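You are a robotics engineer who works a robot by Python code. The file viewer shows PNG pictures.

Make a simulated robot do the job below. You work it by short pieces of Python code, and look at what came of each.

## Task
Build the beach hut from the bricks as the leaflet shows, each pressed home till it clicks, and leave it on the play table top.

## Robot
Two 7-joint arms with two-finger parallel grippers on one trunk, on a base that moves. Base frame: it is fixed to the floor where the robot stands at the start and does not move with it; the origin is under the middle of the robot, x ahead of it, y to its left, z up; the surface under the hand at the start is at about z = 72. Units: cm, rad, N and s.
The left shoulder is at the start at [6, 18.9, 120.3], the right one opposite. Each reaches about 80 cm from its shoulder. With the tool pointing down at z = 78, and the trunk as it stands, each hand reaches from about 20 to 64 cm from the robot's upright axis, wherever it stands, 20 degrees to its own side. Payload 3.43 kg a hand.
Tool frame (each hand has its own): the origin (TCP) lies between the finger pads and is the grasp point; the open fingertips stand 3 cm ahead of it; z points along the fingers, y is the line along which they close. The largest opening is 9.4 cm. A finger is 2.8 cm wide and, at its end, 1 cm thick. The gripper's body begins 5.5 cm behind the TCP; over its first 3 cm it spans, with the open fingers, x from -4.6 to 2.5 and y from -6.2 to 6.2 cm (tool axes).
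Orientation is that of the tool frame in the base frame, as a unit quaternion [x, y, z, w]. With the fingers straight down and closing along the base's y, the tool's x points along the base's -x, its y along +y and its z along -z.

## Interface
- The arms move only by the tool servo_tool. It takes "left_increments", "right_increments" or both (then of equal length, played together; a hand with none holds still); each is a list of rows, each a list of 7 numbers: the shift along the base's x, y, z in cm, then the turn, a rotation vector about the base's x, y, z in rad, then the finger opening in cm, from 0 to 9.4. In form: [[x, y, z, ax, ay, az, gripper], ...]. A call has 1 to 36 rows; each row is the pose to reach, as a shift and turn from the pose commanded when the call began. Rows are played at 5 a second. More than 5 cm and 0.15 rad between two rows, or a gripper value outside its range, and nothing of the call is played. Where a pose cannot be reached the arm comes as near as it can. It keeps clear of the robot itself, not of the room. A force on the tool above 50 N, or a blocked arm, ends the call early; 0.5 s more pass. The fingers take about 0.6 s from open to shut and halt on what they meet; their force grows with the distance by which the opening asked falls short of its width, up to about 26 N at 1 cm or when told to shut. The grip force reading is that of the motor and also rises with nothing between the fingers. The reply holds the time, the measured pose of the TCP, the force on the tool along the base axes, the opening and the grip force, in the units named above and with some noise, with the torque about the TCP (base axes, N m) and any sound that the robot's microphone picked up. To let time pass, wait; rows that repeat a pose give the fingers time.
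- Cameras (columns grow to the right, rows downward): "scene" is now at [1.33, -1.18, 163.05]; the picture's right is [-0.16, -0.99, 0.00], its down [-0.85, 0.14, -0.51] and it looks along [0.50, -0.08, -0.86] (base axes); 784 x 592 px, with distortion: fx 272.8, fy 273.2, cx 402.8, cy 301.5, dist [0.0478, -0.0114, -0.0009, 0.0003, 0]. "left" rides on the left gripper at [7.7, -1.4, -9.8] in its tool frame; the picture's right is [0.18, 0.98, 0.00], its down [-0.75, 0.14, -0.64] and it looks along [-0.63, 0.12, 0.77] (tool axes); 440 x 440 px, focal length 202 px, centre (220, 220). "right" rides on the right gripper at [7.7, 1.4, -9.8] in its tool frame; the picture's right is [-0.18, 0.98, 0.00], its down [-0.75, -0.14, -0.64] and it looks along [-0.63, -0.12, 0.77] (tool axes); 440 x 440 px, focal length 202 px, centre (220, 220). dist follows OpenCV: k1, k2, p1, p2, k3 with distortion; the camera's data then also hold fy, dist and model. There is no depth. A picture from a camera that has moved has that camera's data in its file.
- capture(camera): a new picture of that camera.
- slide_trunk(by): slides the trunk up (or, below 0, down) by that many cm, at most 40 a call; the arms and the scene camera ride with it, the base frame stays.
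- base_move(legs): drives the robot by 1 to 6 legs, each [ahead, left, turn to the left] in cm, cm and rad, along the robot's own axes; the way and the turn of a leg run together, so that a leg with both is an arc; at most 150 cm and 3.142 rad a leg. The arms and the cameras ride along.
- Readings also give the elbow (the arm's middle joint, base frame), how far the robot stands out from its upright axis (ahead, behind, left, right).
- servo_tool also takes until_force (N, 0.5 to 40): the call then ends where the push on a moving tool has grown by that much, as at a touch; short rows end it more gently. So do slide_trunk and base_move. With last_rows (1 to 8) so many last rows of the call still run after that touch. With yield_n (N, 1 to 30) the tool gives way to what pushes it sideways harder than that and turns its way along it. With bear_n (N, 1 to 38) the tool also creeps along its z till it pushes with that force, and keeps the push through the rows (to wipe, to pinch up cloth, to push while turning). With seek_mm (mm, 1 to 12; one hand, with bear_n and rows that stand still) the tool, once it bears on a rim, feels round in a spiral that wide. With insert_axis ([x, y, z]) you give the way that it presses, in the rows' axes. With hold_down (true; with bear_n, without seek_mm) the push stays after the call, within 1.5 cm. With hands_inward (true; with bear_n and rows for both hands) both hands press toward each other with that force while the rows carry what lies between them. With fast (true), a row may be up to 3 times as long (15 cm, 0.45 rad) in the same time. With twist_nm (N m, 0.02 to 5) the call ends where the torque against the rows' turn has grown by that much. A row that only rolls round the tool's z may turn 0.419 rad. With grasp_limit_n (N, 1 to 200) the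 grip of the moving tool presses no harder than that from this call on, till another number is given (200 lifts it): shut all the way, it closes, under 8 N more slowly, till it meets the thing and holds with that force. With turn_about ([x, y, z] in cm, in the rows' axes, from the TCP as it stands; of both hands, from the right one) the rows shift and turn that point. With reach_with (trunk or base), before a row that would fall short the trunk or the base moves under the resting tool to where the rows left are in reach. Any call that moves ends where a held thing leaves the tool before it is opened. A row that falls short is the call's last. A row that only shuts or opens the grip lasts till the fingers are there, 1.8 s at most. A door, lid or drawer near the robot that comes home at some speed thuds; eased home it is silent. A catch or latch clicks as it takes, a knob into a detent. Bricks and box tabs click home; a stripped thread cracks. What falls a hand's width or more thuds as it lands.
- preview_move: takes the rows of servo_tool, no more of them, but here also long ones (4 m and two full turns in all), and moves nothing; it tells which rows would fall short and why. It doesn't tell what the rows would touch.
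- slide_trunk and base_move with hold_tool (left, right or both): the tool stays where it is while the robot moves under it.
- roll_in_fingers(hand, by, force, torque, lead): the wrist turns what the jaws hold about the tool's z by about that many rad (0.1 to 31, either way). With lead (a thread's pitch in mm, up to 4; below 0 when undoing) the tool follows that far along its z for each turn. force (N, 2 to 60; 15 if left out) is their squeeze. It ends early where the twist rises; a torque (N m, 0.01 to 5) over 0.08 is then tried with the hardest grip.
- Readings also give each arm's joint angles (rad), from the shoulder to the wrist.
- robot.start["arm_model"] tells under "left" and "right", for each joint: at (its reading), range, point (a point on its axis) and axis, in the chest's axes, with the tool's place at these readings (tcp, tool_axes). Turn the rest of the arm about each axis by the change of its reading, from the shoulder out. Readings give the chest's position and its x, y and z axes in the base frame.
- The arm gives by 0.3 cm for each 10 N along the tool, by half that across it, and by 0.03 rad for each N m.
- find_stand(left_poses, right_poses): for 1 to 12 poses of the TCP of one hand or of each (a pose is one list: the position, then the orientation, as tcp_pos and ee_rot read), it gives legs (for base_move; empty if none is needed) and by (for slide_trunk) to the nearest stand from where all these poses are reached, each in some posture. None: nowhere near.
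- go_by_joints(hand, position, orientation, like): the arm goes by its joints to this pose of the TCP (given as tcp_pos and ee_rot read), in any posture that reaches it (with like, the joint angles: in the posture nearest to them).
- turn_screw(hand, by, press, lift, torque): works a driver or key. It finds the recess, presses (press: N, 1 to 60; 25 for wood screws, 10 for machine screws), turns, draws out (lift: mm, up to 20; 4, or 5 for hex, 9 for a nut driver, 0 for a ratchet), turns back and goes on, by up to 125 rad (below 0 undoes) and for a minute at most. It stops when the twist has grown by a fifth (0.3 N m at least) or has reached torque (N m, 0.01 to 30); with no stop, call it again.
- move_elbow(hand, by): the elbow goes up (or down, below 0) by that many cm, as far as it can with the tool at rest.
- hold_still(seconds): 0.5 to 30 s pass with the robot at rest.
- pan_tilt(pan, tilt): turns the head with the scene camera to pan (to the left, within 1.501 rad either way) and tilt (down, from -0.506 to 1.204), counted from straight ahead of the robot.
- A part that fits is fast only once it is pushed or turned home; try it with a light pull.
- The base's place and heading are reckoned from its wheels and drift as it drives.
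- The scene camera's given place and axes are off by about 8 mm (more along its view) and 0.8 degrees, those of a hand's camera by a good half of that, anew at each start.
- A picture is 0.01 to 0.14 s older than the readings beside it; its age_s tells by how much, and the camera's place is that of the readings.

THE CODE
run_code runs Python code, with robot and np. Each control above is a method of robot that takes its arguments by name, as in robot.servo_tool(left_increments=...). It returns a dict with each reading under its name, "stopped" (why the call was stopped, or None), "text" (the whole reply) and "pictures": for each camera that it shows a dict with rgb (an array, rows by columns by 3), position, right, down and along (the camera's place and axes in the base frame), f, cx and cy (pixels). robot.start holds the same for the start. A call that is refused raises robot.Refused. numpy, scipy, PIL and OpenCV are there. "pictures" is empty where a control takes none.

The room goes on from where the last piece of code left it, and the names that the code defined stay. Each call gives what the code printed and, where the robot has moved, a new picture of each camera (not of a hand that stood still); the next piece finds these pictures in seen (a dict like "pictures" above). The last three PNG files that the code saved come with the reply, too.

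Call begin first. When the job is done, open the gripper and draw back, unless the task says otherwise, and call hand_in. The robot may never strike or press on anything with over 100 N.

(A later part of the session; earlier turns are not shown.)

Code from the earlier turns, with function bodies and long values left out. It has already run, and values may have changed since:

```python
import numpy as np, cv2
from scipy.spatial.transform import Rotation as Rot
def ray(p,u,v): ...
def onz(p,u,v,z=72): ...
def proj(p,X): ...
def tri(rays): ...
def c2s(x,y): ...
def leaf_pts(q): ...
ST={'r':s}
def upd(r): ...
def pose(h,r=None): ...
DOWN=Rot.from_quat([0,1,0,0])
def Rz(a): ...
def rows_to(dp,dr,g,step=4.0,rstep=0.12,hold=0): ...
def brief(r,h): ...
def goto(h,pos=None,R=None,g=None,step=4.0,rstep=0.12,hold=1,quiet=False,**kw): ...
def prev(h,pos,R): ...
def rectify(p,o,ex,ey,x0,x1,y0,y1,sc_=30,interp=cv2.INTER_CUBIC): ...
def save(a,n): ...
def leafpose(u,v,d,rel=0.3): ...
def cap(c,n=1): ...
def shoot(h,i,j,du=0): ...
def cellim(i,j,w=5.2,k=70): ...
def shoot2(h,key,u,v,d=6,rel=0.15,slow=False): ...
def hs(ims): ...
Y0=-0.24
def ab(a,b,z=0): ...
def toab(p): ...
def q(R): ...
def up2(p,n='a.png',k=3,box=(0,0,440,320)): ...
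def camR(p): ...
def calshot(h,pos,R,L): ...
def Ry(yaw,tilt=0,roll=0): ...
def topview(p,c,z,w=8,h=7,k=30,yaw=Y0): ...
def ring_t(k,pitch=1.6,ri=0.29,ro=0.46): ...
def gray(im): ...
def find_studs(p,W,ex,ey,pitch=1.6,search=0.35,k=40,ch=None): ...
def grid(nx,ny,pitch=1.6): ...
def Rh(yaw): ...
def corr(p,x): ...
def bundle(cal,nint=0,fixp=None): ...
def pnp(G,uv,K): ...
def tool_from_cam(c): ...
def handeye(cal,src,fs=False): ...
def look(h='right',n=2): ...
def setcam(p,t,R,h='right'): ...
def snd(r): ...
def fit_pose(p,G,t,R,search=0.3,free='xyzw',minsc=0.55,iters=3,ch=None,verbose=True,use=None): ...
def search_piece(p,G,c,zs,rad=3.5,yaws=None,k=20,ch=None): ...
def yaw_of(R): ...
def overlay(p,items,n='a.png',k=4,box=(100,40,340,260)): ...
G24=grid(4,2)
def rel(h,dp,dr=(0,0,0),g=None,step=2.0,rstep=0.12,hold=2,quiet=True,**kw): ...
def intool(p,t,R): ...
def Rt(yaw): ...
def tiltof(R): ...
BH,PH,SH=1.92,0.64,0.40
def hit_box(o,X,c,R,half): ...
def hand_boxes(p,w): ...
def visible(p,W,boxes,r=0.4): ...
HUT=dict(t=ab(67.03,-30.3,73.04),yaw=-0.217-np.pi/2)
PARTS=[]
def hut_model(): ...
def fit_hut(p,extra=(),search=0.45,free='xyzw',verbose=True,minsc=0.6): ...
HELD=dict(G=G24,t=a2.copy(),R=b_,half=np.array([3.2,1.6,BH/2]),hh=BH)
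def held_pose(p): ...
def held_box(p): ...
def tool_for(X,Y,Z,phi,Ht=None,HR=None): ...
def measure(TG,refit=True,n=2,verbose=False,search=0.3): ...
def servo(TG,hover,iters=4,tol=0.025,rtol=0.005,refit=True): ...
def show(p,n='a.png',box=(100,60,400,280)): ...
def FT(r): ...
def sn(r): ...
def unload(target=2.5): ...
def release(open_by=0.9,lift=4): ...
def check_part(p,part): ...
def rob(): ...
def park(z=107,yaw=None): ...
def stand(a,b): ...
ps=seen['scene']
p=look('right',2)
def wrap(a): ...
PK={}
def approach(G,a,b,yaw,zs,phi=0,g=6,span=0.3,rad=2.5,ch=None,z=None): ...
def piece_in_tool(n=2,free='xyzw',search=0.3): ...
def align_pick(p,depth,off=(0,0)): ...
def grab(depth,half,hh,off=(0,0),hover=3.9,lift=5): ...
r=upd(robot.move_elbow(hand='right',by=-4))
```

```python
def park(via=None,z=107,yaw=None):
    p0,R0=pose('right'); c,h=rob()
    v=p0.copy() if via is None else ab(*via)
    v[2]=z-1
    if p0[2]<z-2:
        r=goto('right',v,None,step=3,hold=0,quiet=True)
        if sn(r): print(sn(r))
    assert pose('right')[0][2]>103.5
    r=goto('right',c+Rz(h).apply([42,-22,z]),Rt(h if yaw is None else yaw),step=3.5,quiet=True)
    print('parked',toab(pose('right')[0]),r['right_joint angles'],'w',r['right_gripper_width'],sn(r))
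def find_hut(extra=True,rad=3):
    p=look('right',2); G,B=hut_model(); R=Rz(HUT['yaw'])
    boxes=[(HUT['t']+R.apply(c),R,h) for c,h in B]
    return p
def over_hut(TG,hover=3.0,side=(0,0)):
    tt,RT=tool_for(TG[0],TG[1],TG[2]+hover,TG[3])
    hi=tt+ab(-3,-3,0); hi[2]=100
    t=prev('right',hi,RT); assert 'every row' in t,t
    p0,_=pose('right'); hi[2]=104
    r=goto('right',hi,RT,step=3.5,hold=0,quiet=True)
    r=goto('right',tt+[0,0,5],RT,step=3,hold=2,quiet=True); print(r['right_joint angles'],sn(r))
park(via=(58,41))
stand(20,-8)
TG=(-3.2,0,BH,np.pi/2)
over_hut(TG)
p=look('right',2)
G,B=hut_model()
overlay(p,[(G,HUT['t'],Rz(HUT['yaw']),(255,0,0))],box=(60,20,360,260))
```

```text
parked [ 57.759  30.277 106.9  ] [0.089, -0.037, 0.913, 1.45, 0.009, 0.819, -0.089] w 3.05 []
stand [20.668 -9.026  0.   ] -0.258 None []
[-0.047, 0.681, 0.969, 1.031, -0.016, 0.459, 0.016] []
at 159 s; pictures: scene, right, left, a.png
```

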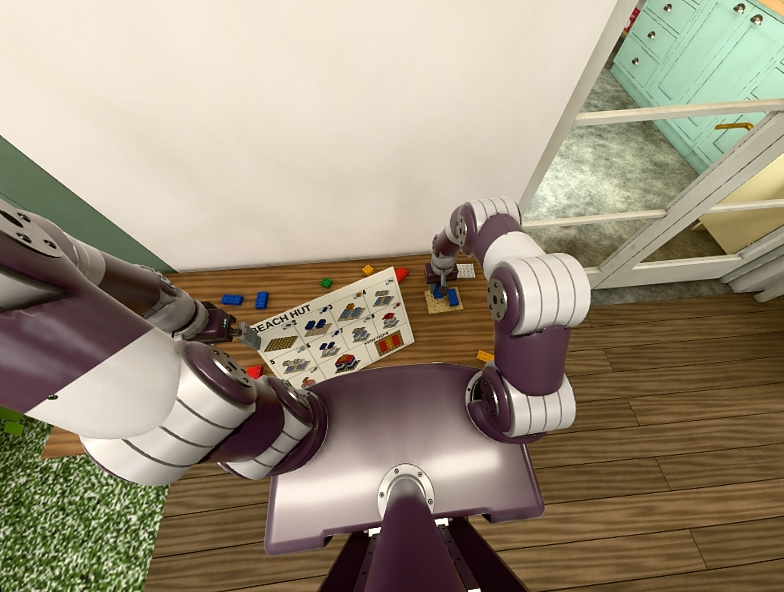

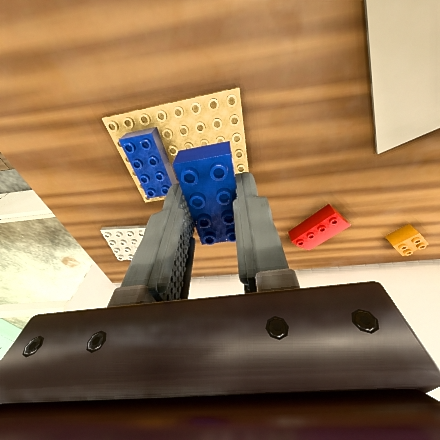

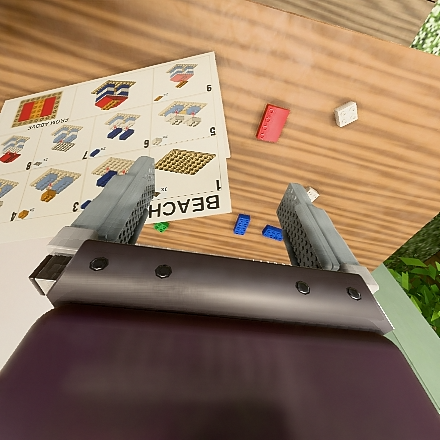

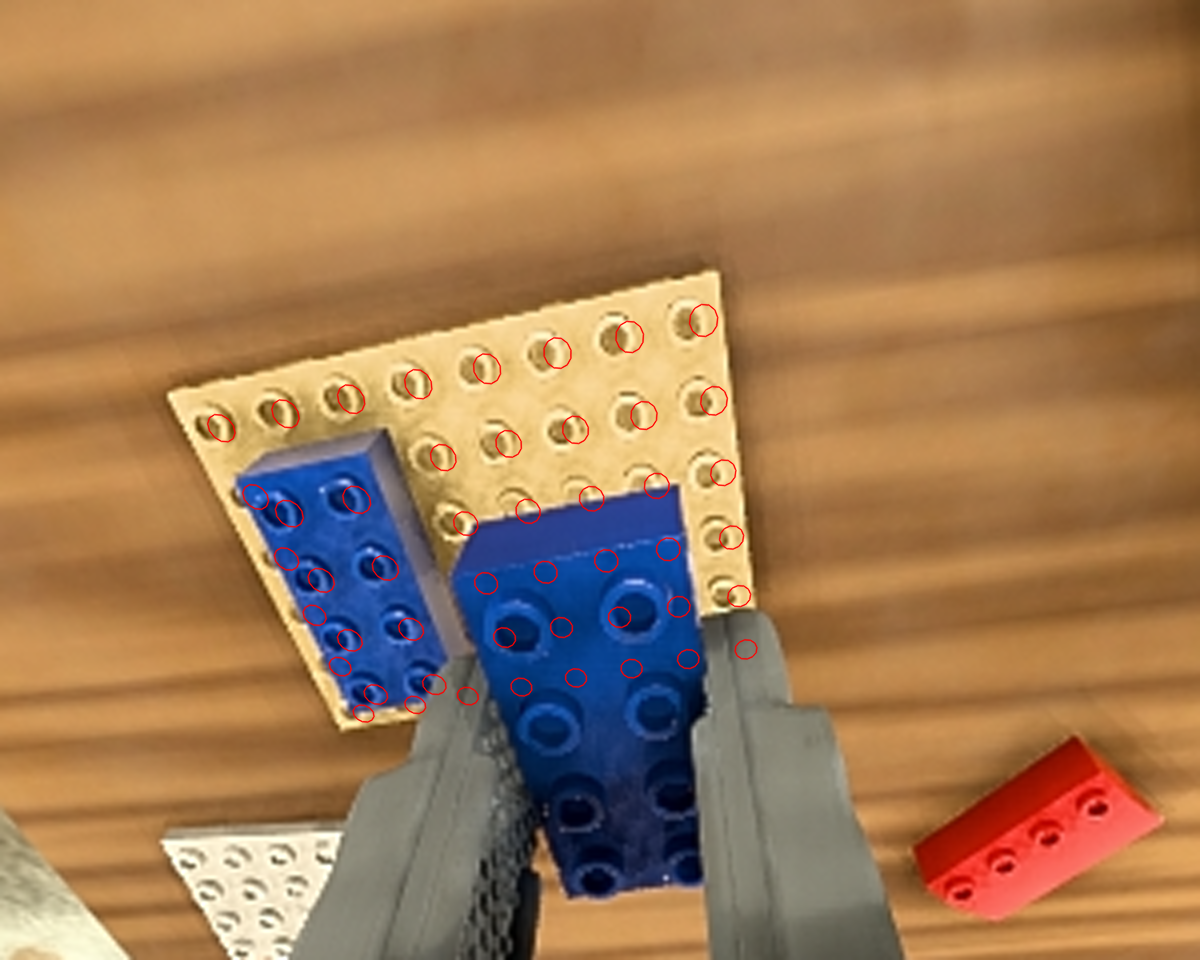

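```python
def press(TG,p,fmax=32,refit=True,step=0.2):
    # down to the stud tips, still correcting sideways
    for k in range(5):
        if p['e'][2]<0.42 or ST['r']['right_ft_force'][2]>2.5: break
        e=Rz(HUT['yaw']).apply(p['e']*[1,1,0]); dz=min(0.25,p['e'][2]-0.33)
        r=rel('right',[-e[0],-e[1],-dz],hold=3); print(FT(r),sn(r)); p=measure(TG,refit)
    if np.abs(p['e'][:2]).max()>0.07 or p['e'][2]>0.47: print('NOT ALIGNED at contact'); return p,False
    for k in range(20):
        F=np.array(ST['r']['right_ft_force']); lat=np.where(np.abs(F[:2])>1.2,F[:2]*0.012,0)
        r=rel('right',[lat[0],lat[1],-step],hold=3); print(FT(r),sn(r))
        ck=any('click' in l for l in snd(r))
        p=measure(TG,refit)
        if ck: return p,True
        if r['stopped'] or r['right_ft_force'][2]>fmax: break
        if refit and abs(p['held'][0][2]-HELD['t'][2])>0.2: print('slips'); break
    return p,False
t,R,info=fit_hut(p,[held_box(p)],0.6); print(toab(t),HUT['yaw']+np.pi/2)
p=servo(TG,3.0,2,tol=0.15,rtol=0.02)
p=servo(TG,0.75,5)
show(p,box=(40,60,340,280))
p,ok=press(TG,p); print(ok)
show(p,'b.png',box=(40,60,340,280))
```

```text
fit n 25 of 25 med 0.10 max 0.31 px score 0.90
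[ 66.968 -30.633  73.018] -0.2188752824789424
err [-0.336 -0.159  8.105] rot [0.001 0.001 0.003] hutn 25 med 0.10 | inhand d [-0.021  0.     0.015] yaw 0.0035 n 8
err [-0.103  0.015  2.982] rot [0.001 0.002 0.002] hutn 19 med 0.12 | inhand d [ 0.015  0.011 -0.032] yaw 0.0025 n 8
err [-0.103  0.015  2.982] rot [0.001 0.002 0.002] hutn 19 med 0.13 | inhand d [ 0.015  0.011 -0.032] yaw 0.0024 n 8
err [0.062 0.022 0.658] rot [-0.002 -0.004  0.002] hutn 18 med 0.16 | inhand d [ 0.017  0.013 -0.038] yaw 0.0021 n 8
err [0.012 0.008 0.772] rot [-0.001 -0.003  0.003] hutn 18 med 0.15 | inhand d [ 0.019  0.014 -0.041] yaw 0.0021 n 8
F [-0.3, 0.5, -0.6] T [-0.04, -0.01, 0.01] []
err [-0.023  0.075  0.498] rot [-0.002 -0.003  0.003] hutn 18 med 0.16 | inhand d [ 0.017  0.012 -0.038] yaw 0.0017 n 8
F [-0.4, -0.3, -1.2] T [0.0, 0.02, 0.03] []
err [0.01  0.014 0.331] rot [-0.002 -0.002  0.   ] hutn 18 med 0.12 | inhand d [ 0.016  0.012 -0.037] yaw 0.0020 n 8
F [0.1, 0.6, 4.7] T [0.02, 0.0, 0.02] []
err [0.011 0.016 0.317] rot [-0.001 -0.003  0.001] hutn 18 med 0.13 | inhand d [ 0.014  0.011 -0.034] yaw 0.0016 n 8
F [-0.9, 2.4, 9.2] T [0.07, 0.09, 0.01] []
err [0.01  0.015 0.295] rot [-0.001 -0.003  0.001] hutn 18 med 0.14 | inhand d [ 0.014  0.011 -0.034] yaw 0.0015 n 8
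F [-1.9, 0.6, 15.3] T [0.05, 0.05, 0.0] []
err [0.009 0.014 0.286] rot [-0.002 -0.005  0.001] hutn 18 med 0.17 | inhand d [ 0.02   0.013 -0.04 ] yaw 0.0023 n 8
F [-0.6, 0.5, 15.9] T [0.03, 0.11, 0.01] []
err [0.009 0.016 0.276] rot [-0.003 -0.007  0.001] hutn 18 med 0.15 | inhand d [ 0.017  0.011 -0.039] yaw 0.0025 n 8
F [-3.8, 0.3, 19.8] T [0.02, 0.12, 0.02] []
err [0.013 0.021 0.249] rot [-0.004 -0.005  0.   ] hutn 18 med 0.15 | inhand d [ 0.02   0.012 -0.042] yaw 0.0023 n 8
F [-2.5, 0.3, 20.4] T [0.04, 0.07, -0.03] []
err [ 0.008  0.017 -0.009] rot [-0.004 -0.007  0.001] hutn 18 med 0.12 | inhand d [ 0.016  0.012 -0.038] yaw 0.0009 n 8
F [-1.1, -0.5, 24.0] T [0.07, 0.09, 0.01] ['heard: click']
err [ 0.006  0.015 -0.009] rot [-0.003 -0.007  0.002] hutn 18 med 0.14 | inhand d [ 0.015  0.013 -0.037] yaw 0.0005 n 8
True
at 172 s; pictures: scene, right, a.png, b.png
```

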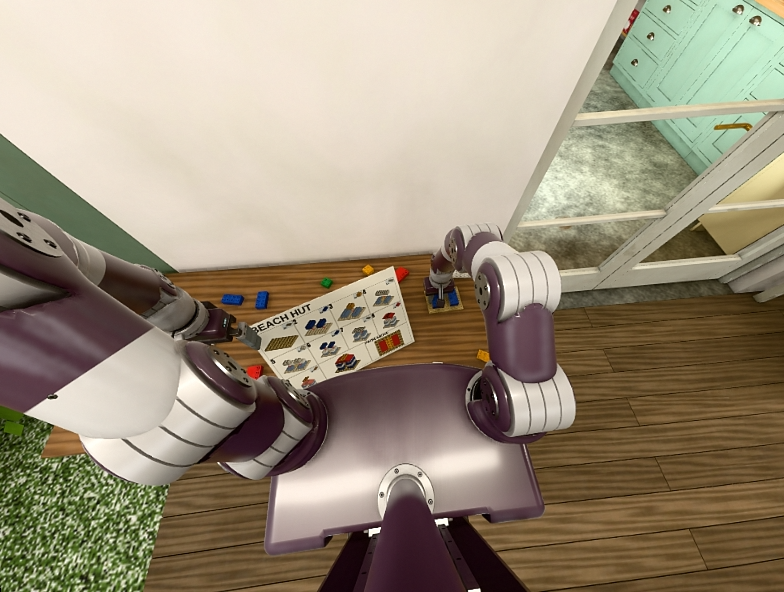

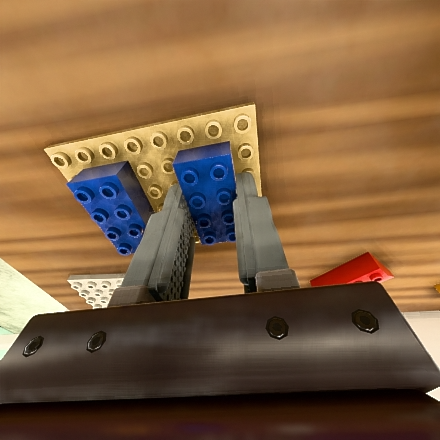

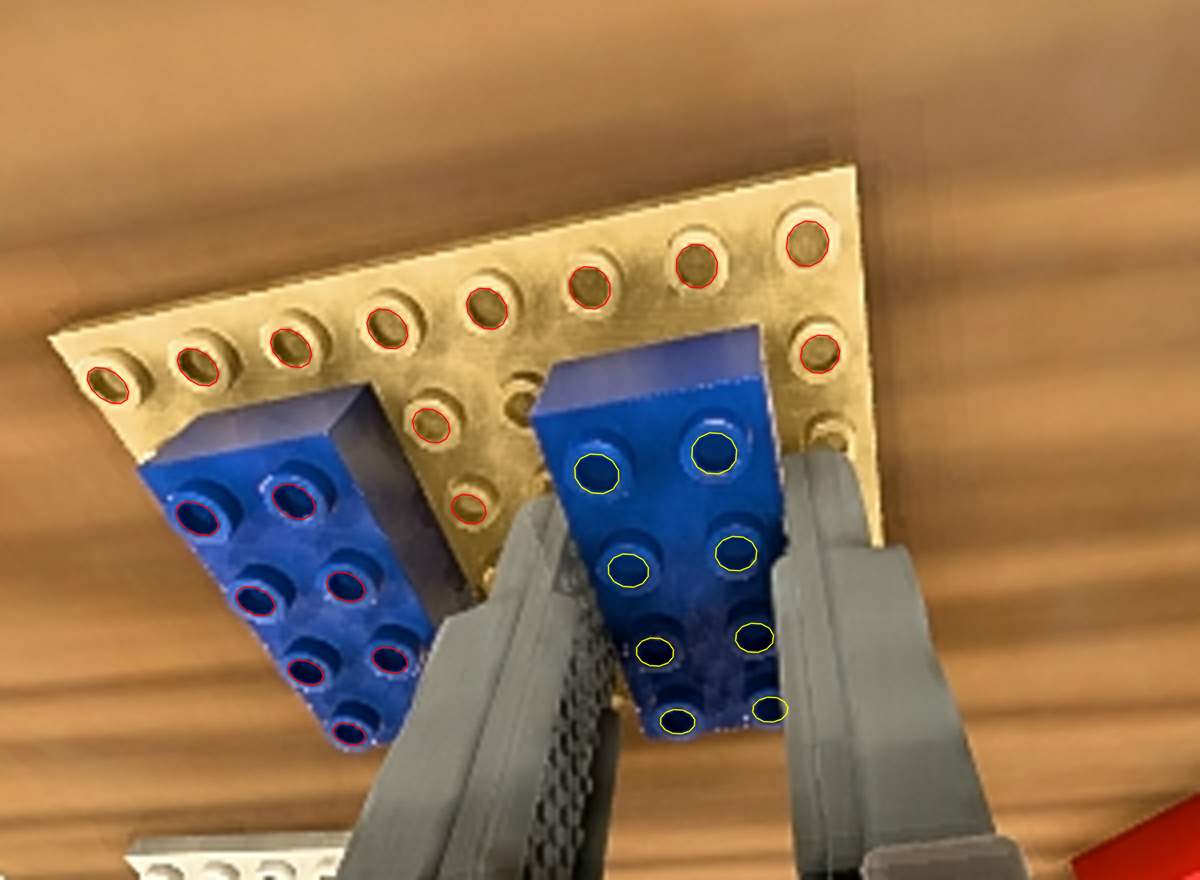

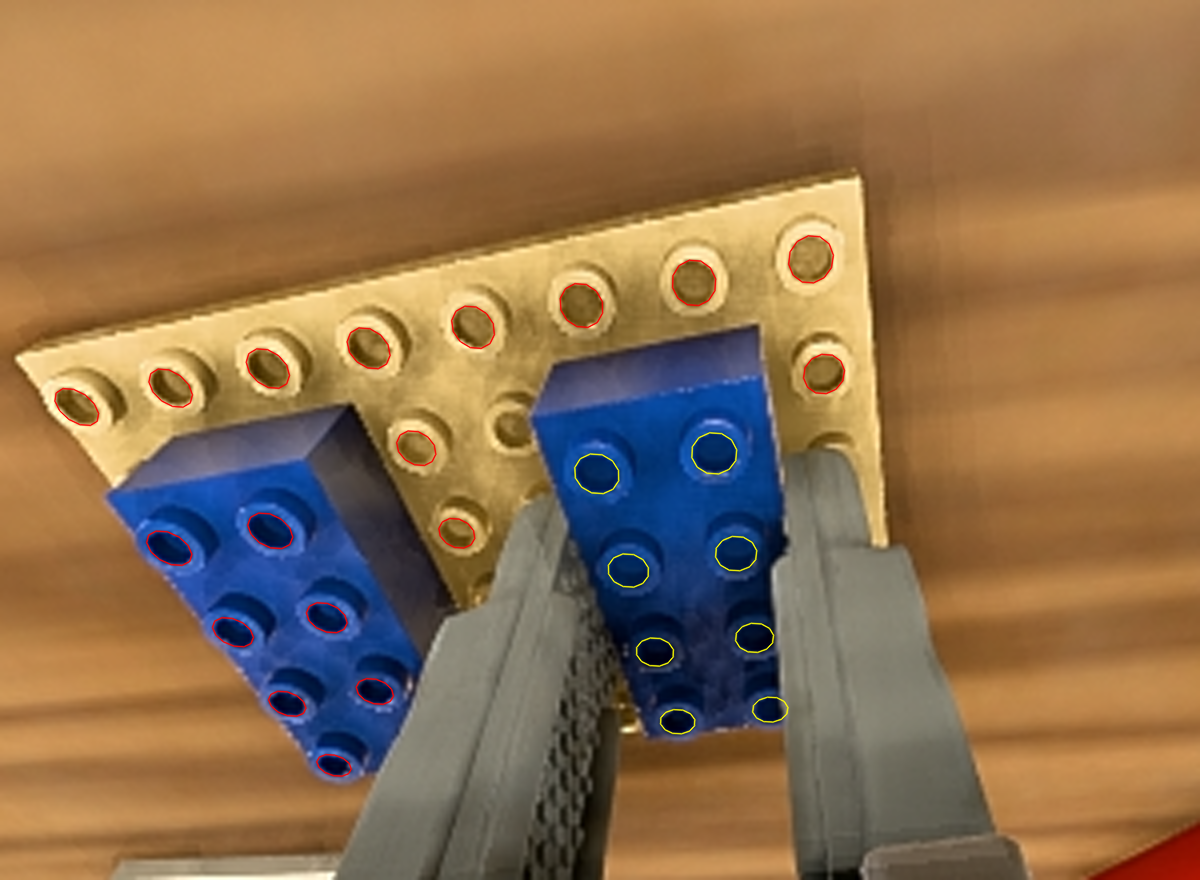

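```python
def after(part,n='a.png'):
    PARTS.append(part)
    p=look('right',2); t,R,info=fit_hut(p); print(toab(t),HUT['yaw']+np.pi/2); check_part(p,PARTS[-1])
    overlay(p,[(info['G'],t,R,(255,0,0))],n,box=(60,30,380,260))
release()
after(('blue2',-3.2,0,BH,2,4,BH,grid(2,4)))
goto('right',ab(70,-27,96),Ry(0.9),g=9.4,step=3)
p=look('right',2); pS=p
save(topview(p,ab(74,-15),72,w=25,h=18,k=20),'b.png')
```

```text
unload F [-0.6, -2.6, 10.6] T [0.11, 0.08, 0.01] []
  unload F [0.5, -1.6, 1.5] T [-0.12, 0.01, -0.03] []
  open 3.93 F [0.4, -0.4, -0.3] T [-0.03, -0.01, -0.02] []
  lift F [0.3, 0.1, -0.4] T [-0.03, 0.01, 0.0] []
  fit n 30 of 31 med 0.12 max 0.28 px score 0.87
[ 66.927 -30.624  73.075] -0.21567400207640341
  check blue2 off [-0.007 -0.02   0.041] yaw 0.0010 n 8 med 0.08
right p [ 61.5  -42.72  96.  ] rv [ 0.    -0.004  0.656] F [1.0, -0.4, 0.6] T [-0.02, 0.01, -0.01] w 9.37 gf 0.0 stop None
at 178 s; pictures: scene, right, a.png, b.png
```

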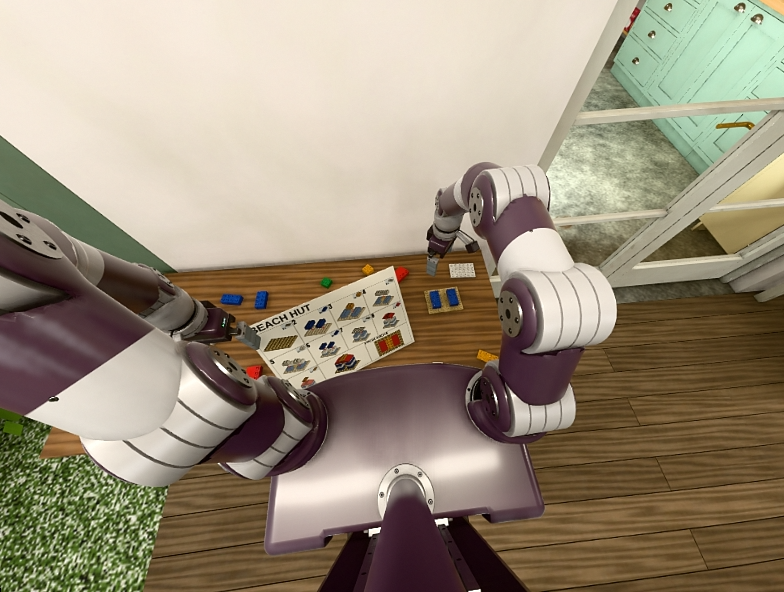

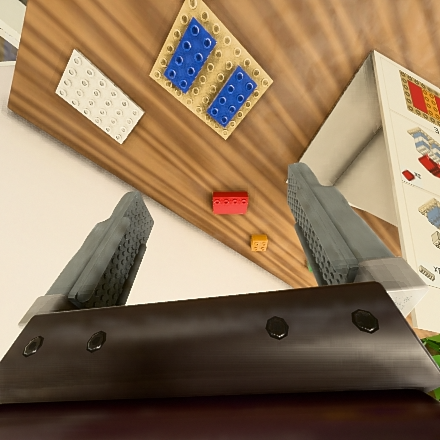

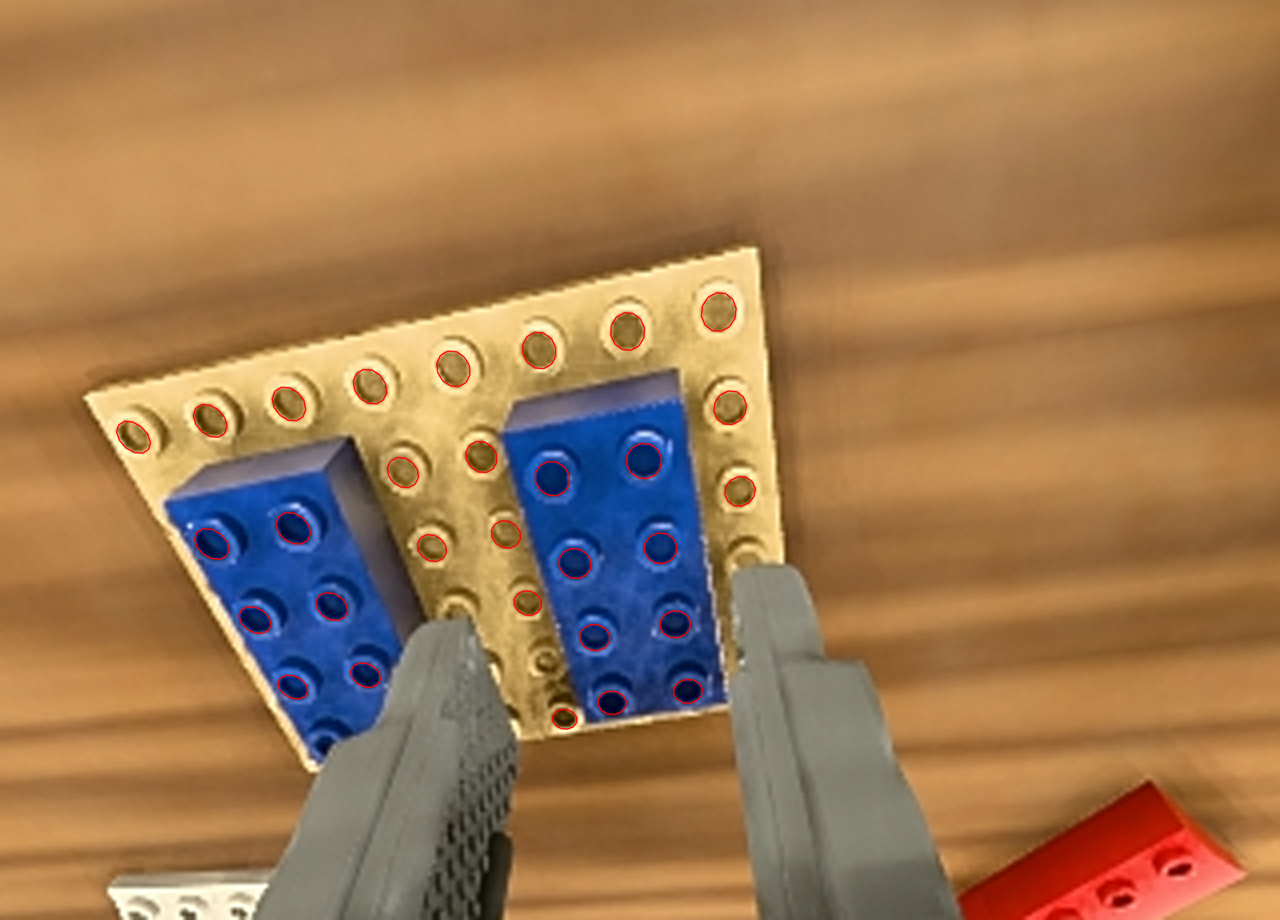

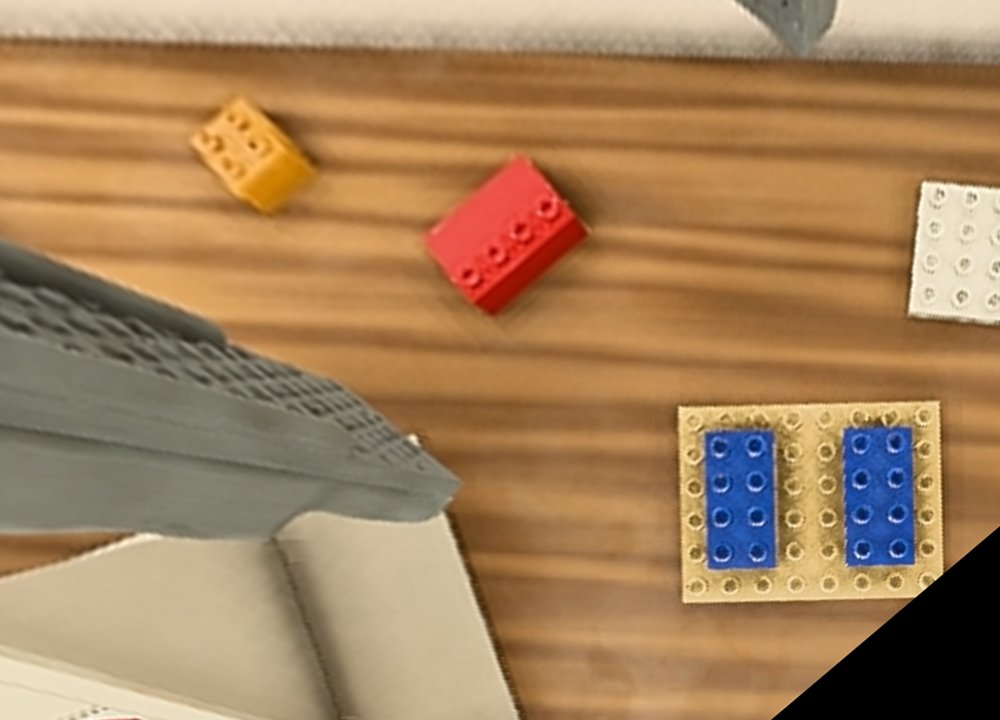

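```python
r=goto('right',ab(66,-52,90),Ry(-0.1),step=3)
pW=look('right',2); up2(pW,'a.png')
r=goto('right',ab(62,-40,92),Ry(1.2),step=3)
Rb=Rz(Y0+2.35)*Rot.from_rotvec([0,-0.6,0])*DOWN
print(prev('right',ab(52,-38,92),Rb))
r=goto('right',ab(52,-38,92),Rb,step=3); print(r['right_joint angles'])
pC=look('right',2); save(cv2.resize(pC['rgb'][::-1,::-1],None,fx=2,fy=2,interpolation=cv2.INTER_CUBIC),'b.png')
```

```text
right p [ 51.48 -66.19  89.96] rv [ 0.002 -0.006 -0.338] F [0.9, -0.2, 0.8] T [0.02, -0.02, 0.03] w 9.37 gf 0.0 stop None
right p [ 50.85 -53.5   91.84] rv [-0.004  0.002  0.959] F [-1.4, 0.2, 0.0] T [-0.02, -0.01, -0.07] w 9.37 gf 0.0 stop None
every row is in reach
right p [ 41.7  -49.45  91.97] rv [ 0.635 -0.36   2.039] F [1.0, 0.6, -0.2] T [0.01, 0.0, -0.01] w 9.37 gf 0.0 stop None
[0.468, 0.649, 0.707, 1.408, 0.208, 0.967, -3.011]
at 186 s; pictures: scene, right, a.png, b.png
```

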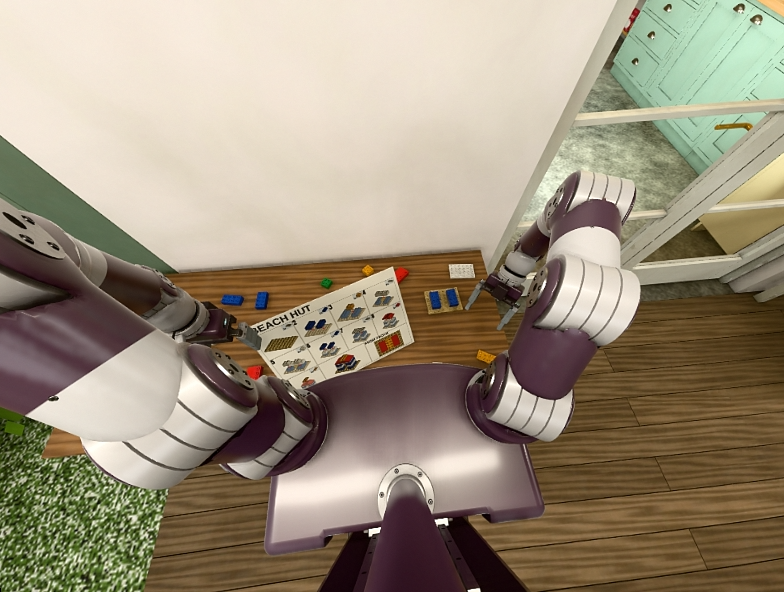

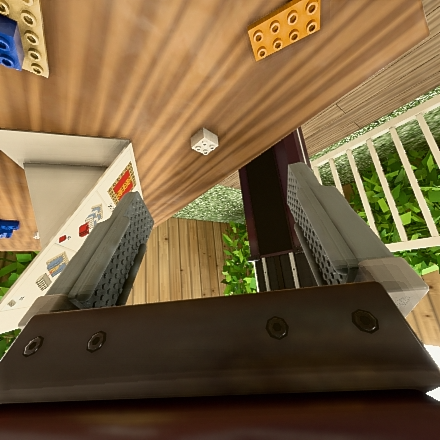

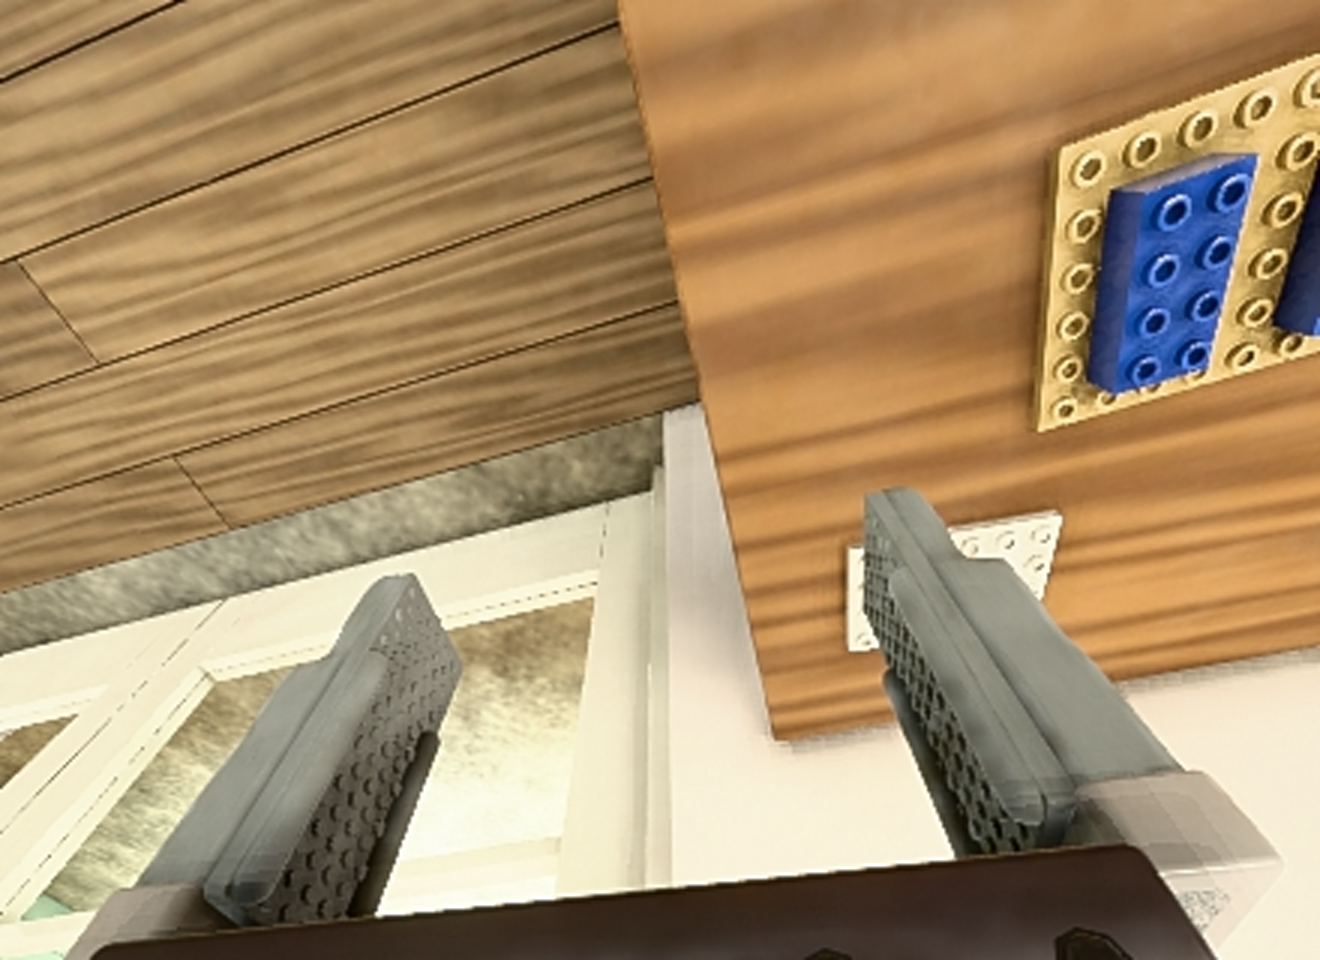

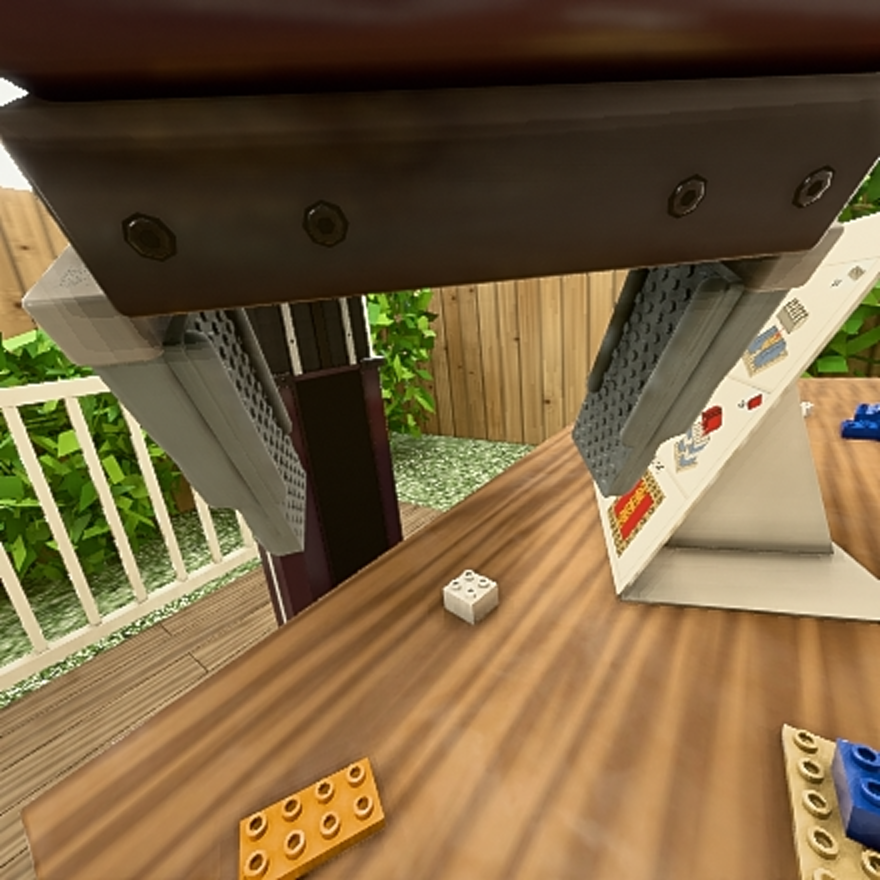

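```python
print('wall foot',[toab(onz(pW,u/3,v/3,0)) for u,v in [(663,411),(700,403),(0,592),(300,508)]])
print('table corner',toab(onz(pW,774/3,739/3,72)),toab(onz(pW,1315/3,648/3,72)))
print('cam',toab(pC['position']))
for u,v in [(240,293),(180,299),(258,288)]:
    o,d=ray(pC,u,v); o,d=toab(o),toab(d)
    print(u,v,[o+d*(a-o[0])/d[0] for a in (38,25,12)])
print(rob(), toab(rob()[0]))
ps=seen['scene']; print('chest front',[toab(onz(ps,u,v,108))-toab(rob()[0]) for u,v in [(420,363),(330,373),(480,368)]])
goto('right',ab(60,-36,96),Ry(0.7),step=3)
```

```text
wall foot [array([ 89.043, -57.854,   0.   ]), array([ 89.54 , -51.971,   0.   ]), array([  84.822, -190.324,    0.   ]), array([  86.61 , -123.351,    0.   ])]
table corner [ 88.289 -50.772  72.   ] [ 89.587 -20.602  72.   ]
cam [ 58.513 -46.959  94.757]
240 293 [array([ 38.   , -23.018,  97.178]), array([25.   , -7.846, 98.713]), array([ 12.   ,   7.327, 100.248])]
180 299 [array([38.   , -2.397, 98.33 ]), array([ 25.   ,  25.845, 100.595]), array([ 12.   ,  54.086, 102.86 ])]
258 288 [array([ 38.   , -26.79 ,  96.569]), array([ 25.   , -14.008,  97.718]), array([12.   , -1.225, 98.867])]
(array([ 17.93, -13.67,   0.  ]), -0.258) [20.665 -9.016  0.   ]
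chest front [array([ 13.937,  -5.864, 108.   ]), array([ 14.164,  12.053, 108.   ]), array([ 11.551, -17.543, 108.   ])]
right p [ 49.4 -49.2  96. ] rv [-0.006  0.004  0.458] F [-0.1, 0.2, -0.3] T [-0.02, 0.01, 0.04] w 9.37 gf 0.1 stop None
at 191 s; pictures: scene, right
```

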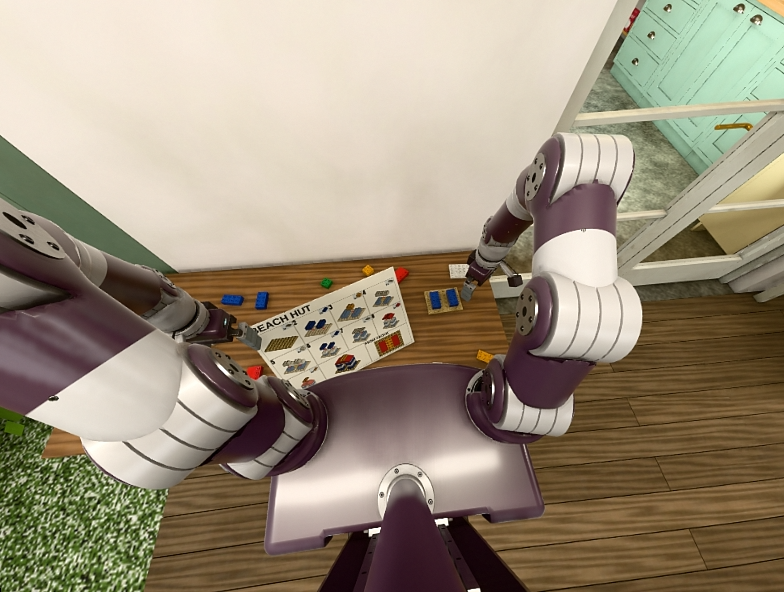

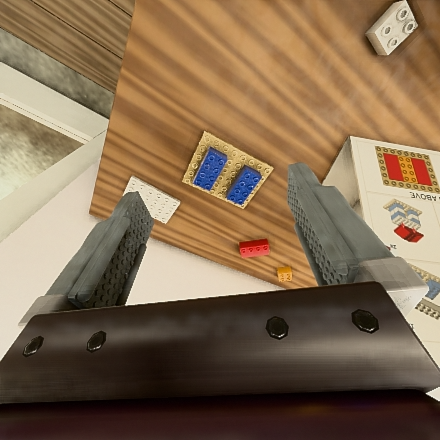

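```python
park()
stand(27,6)
G22=grid(2,2)
for pos,R in [(ab(78.5,-6,106),Ry(0.717)),(ab(78.5,-6,85),Ry(0.717))]:
    t=prev('right',pos,R); assert 'every row' in t,t
    r=goto('right',pos,R,step=2.5,until_force=6); print(r['right_joint angles'],toab(r['right_elbow']),sn(r))
    assert not r['stopped']
p=look('right',3)
bb=search_piece(p,G22,ab(83.6,-3.6),74.32,2.0,Y0+0.717+np.arange(-.3,.3,0.02))
t,R,info=fit_pose(p,G22,bb[1],Rz(bb[2]),free='xyw'); print(bb[0],toab(t),yaw_of(R)-Y0)
overlay(p,[(G22,t,R,(255,0,255))])
save(topview(p,ab(82,-5),72,w=14,h=10,k=30),'b.png')
```

```text
parked [ 62.521 -31.718 106.85 ] [0.079, 0.222, 0.48, 1.726, 0.002, 0.717, -0.079] w 9.37 []
stand [26.549  5.9    0.   ] -0.263 None []
right p [ 74.62 -24.84 106.03] rv [0.002 0.002 0.476] F [0.7, -0.6, -0.6] T [0.0, 0.0, 0.03] w 9.37 gf 0.0 stop None
[-0.168, 0.572, 0.342, 1.318, 0.002, 0.911, -0.572] [ 55.205  -9.562 140.56 ] []
right p [ 75.   -24.19  84.92] rv [0.002 0.    0.472] F [0.8, -0.3, -0.7] T [0.0, 0.0, 0.0] w 9.37 gf 0.1 stop None
[-0.178, 1.019, 0.454, 1.112, 0.003, 0.559, -0.562] [ 61.478  -8.521 126.81 ] []
  fit n 4 of 4 med 0.07 max 0.12 px score 0.89
0.80747247 [83.396 -3.705 74.32 ] 0.71547227955636
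at 210 s; pictures: scene, right, left, a.png, b.png
```

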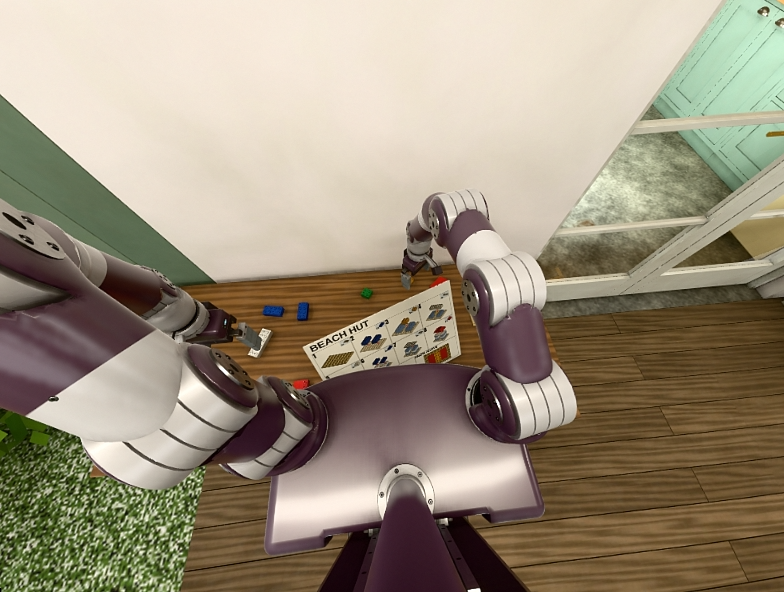

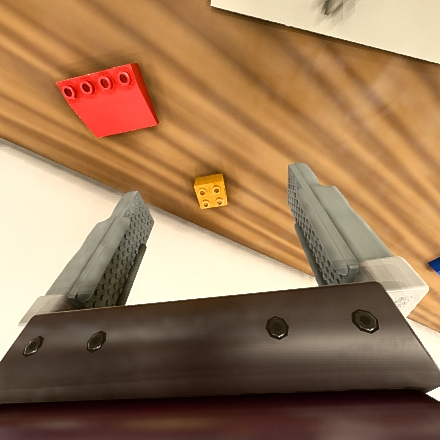

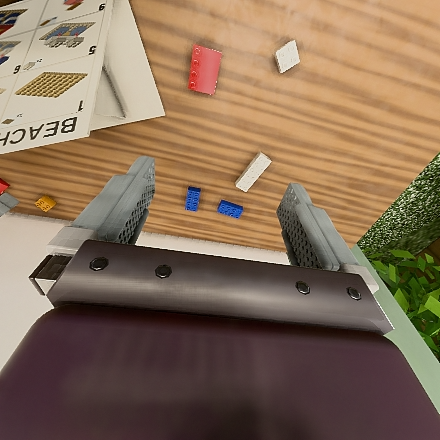

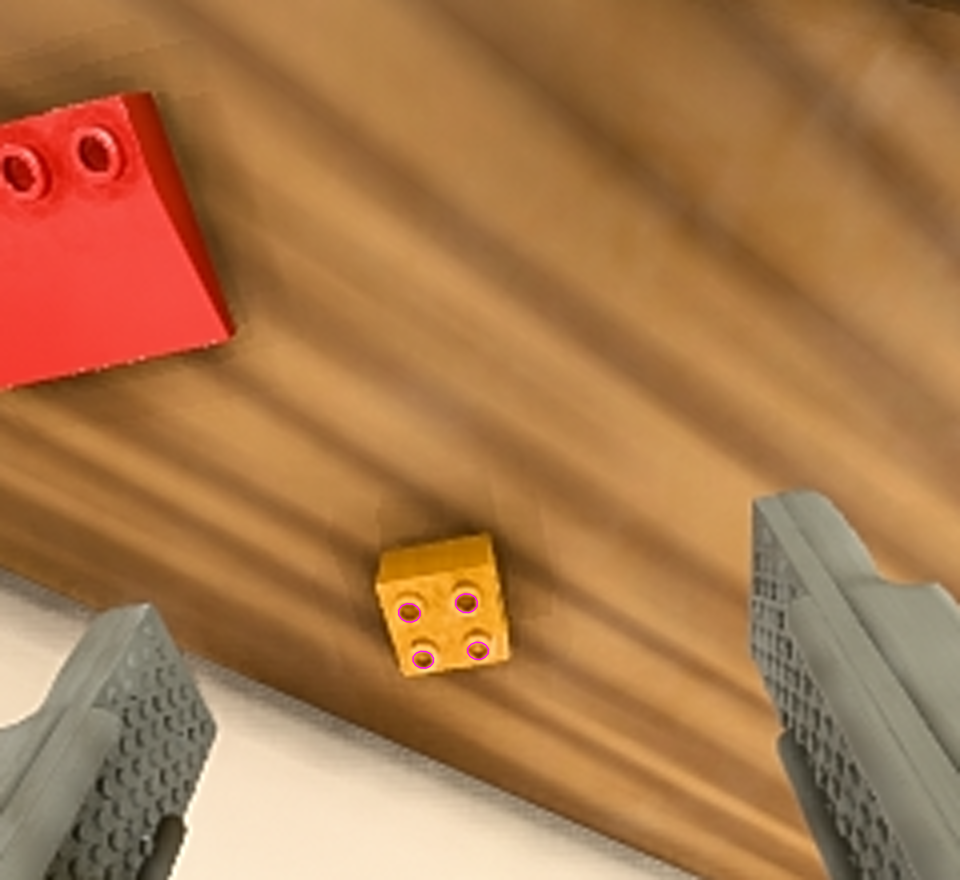

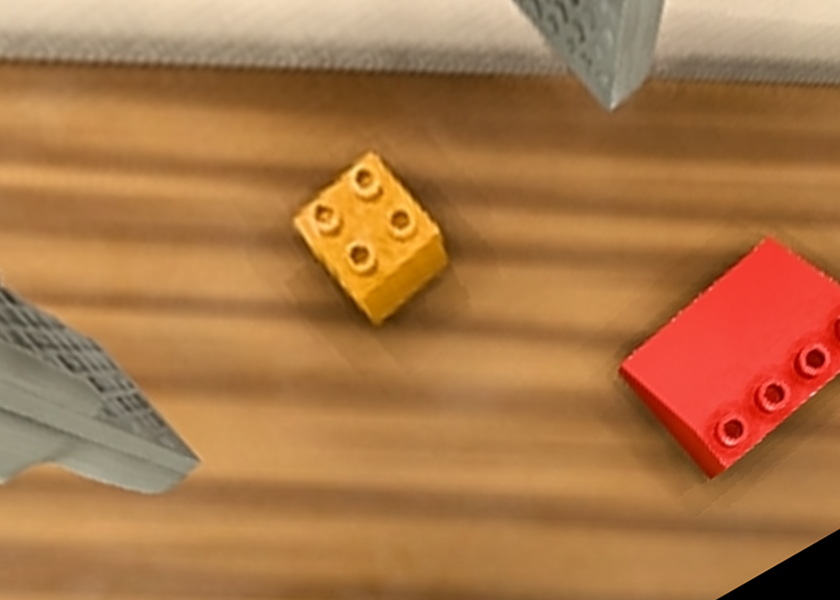

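```python
PK.update(G=G22,t=t,R=R,phi=0,ch=None,zs=74.32)
LEAN=0.35
def lean_pose(back=0):
    y=yaw_of(PK['R']); Rw=Rz(y)*Rot.from_rotvec([0,-LEAN,0])*DOWN
    tip=np.array([PK['t'][0],PK['t'][1],72.85])+Rz(y).apply([0.15,0,0])
    return tip-Rw.apply([0,0,3+back]),Rw
pos,Rw=lean_pose(5)
print(prev('right',pos,Rw))
r=goto('right',pos,Rw,g=4.6,step=2,until_force=5); print(r['right_joint angles'],sn(r)); assert not r['stopped']
p,a,b=piece_in_tool(free='xyw'); print(toab(PK['t']))
pos,Rw=lean_pose(2)
r=goto('right',pos,Rw,step=0.5,until_force=4); assert not r['stopped']
p,a,b=piece_in_tool(free='xyw'); print(toab(PK['t']))
pos,Rw=lean_pose(0); tt,RT=p['tool']
r=rel('right',pos-tt,(Rw*RT.inv()).as_rotvec(),step=0.3,until_force=4,quiet=False)
p,a,b=piece_in_tool(free='xyw'); print(toab(PK['t']))
overlay(p,[(G22,PK['t'],PK['R'],(255,0,255))])
```

```text
every row is in reach
right p [ 77.65 -24.8   80.33] rv [ 0.081 -0.345  0.475] F [0.6, 0.4, -0.2] T [-0.01, 0.0, 0.0] w 4.62 gf 0.1 stop None
[-0.087, 0.998, 0.796, 0.855, 0.801, 0.291, -1.405] []
  in tool [-0.45   0.125  6.558] rot [-0.003  0.35   0.003] n 4 med 0.06 j6 0.291
[83.32 -3.79 74.32]
right p [ 78.69 -24.11  77.55] rv [ 0.081 -0.343  0.475] F [-0.1, -0.2, -0.7] T [0.02, -0.02, -0.01] w 4.62 gf 0.1 stop None
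  in tool [-0.337 -0.032  3.501] rot [-0.002  0.349  0.004] n 4 med 0.06 j6 0.295
[83.337 -3.748 74.32 ]
right p [ 79.26 -23.78  75.71] rv [ 0.079 -0.343  0.475] F [-0.5, 0.3, -0.2] T [0.01, -0.02, -0.03] w 4.62 gf 0.0 stop None
  in tool [-0.228  0.057  1.547] rot [-0.004  0.349  0.002] n 4 med 0.11 j6 0.3
[83.201 -3.763 74.32 ]
at 217 s; pictures: scene, right, a.png
```

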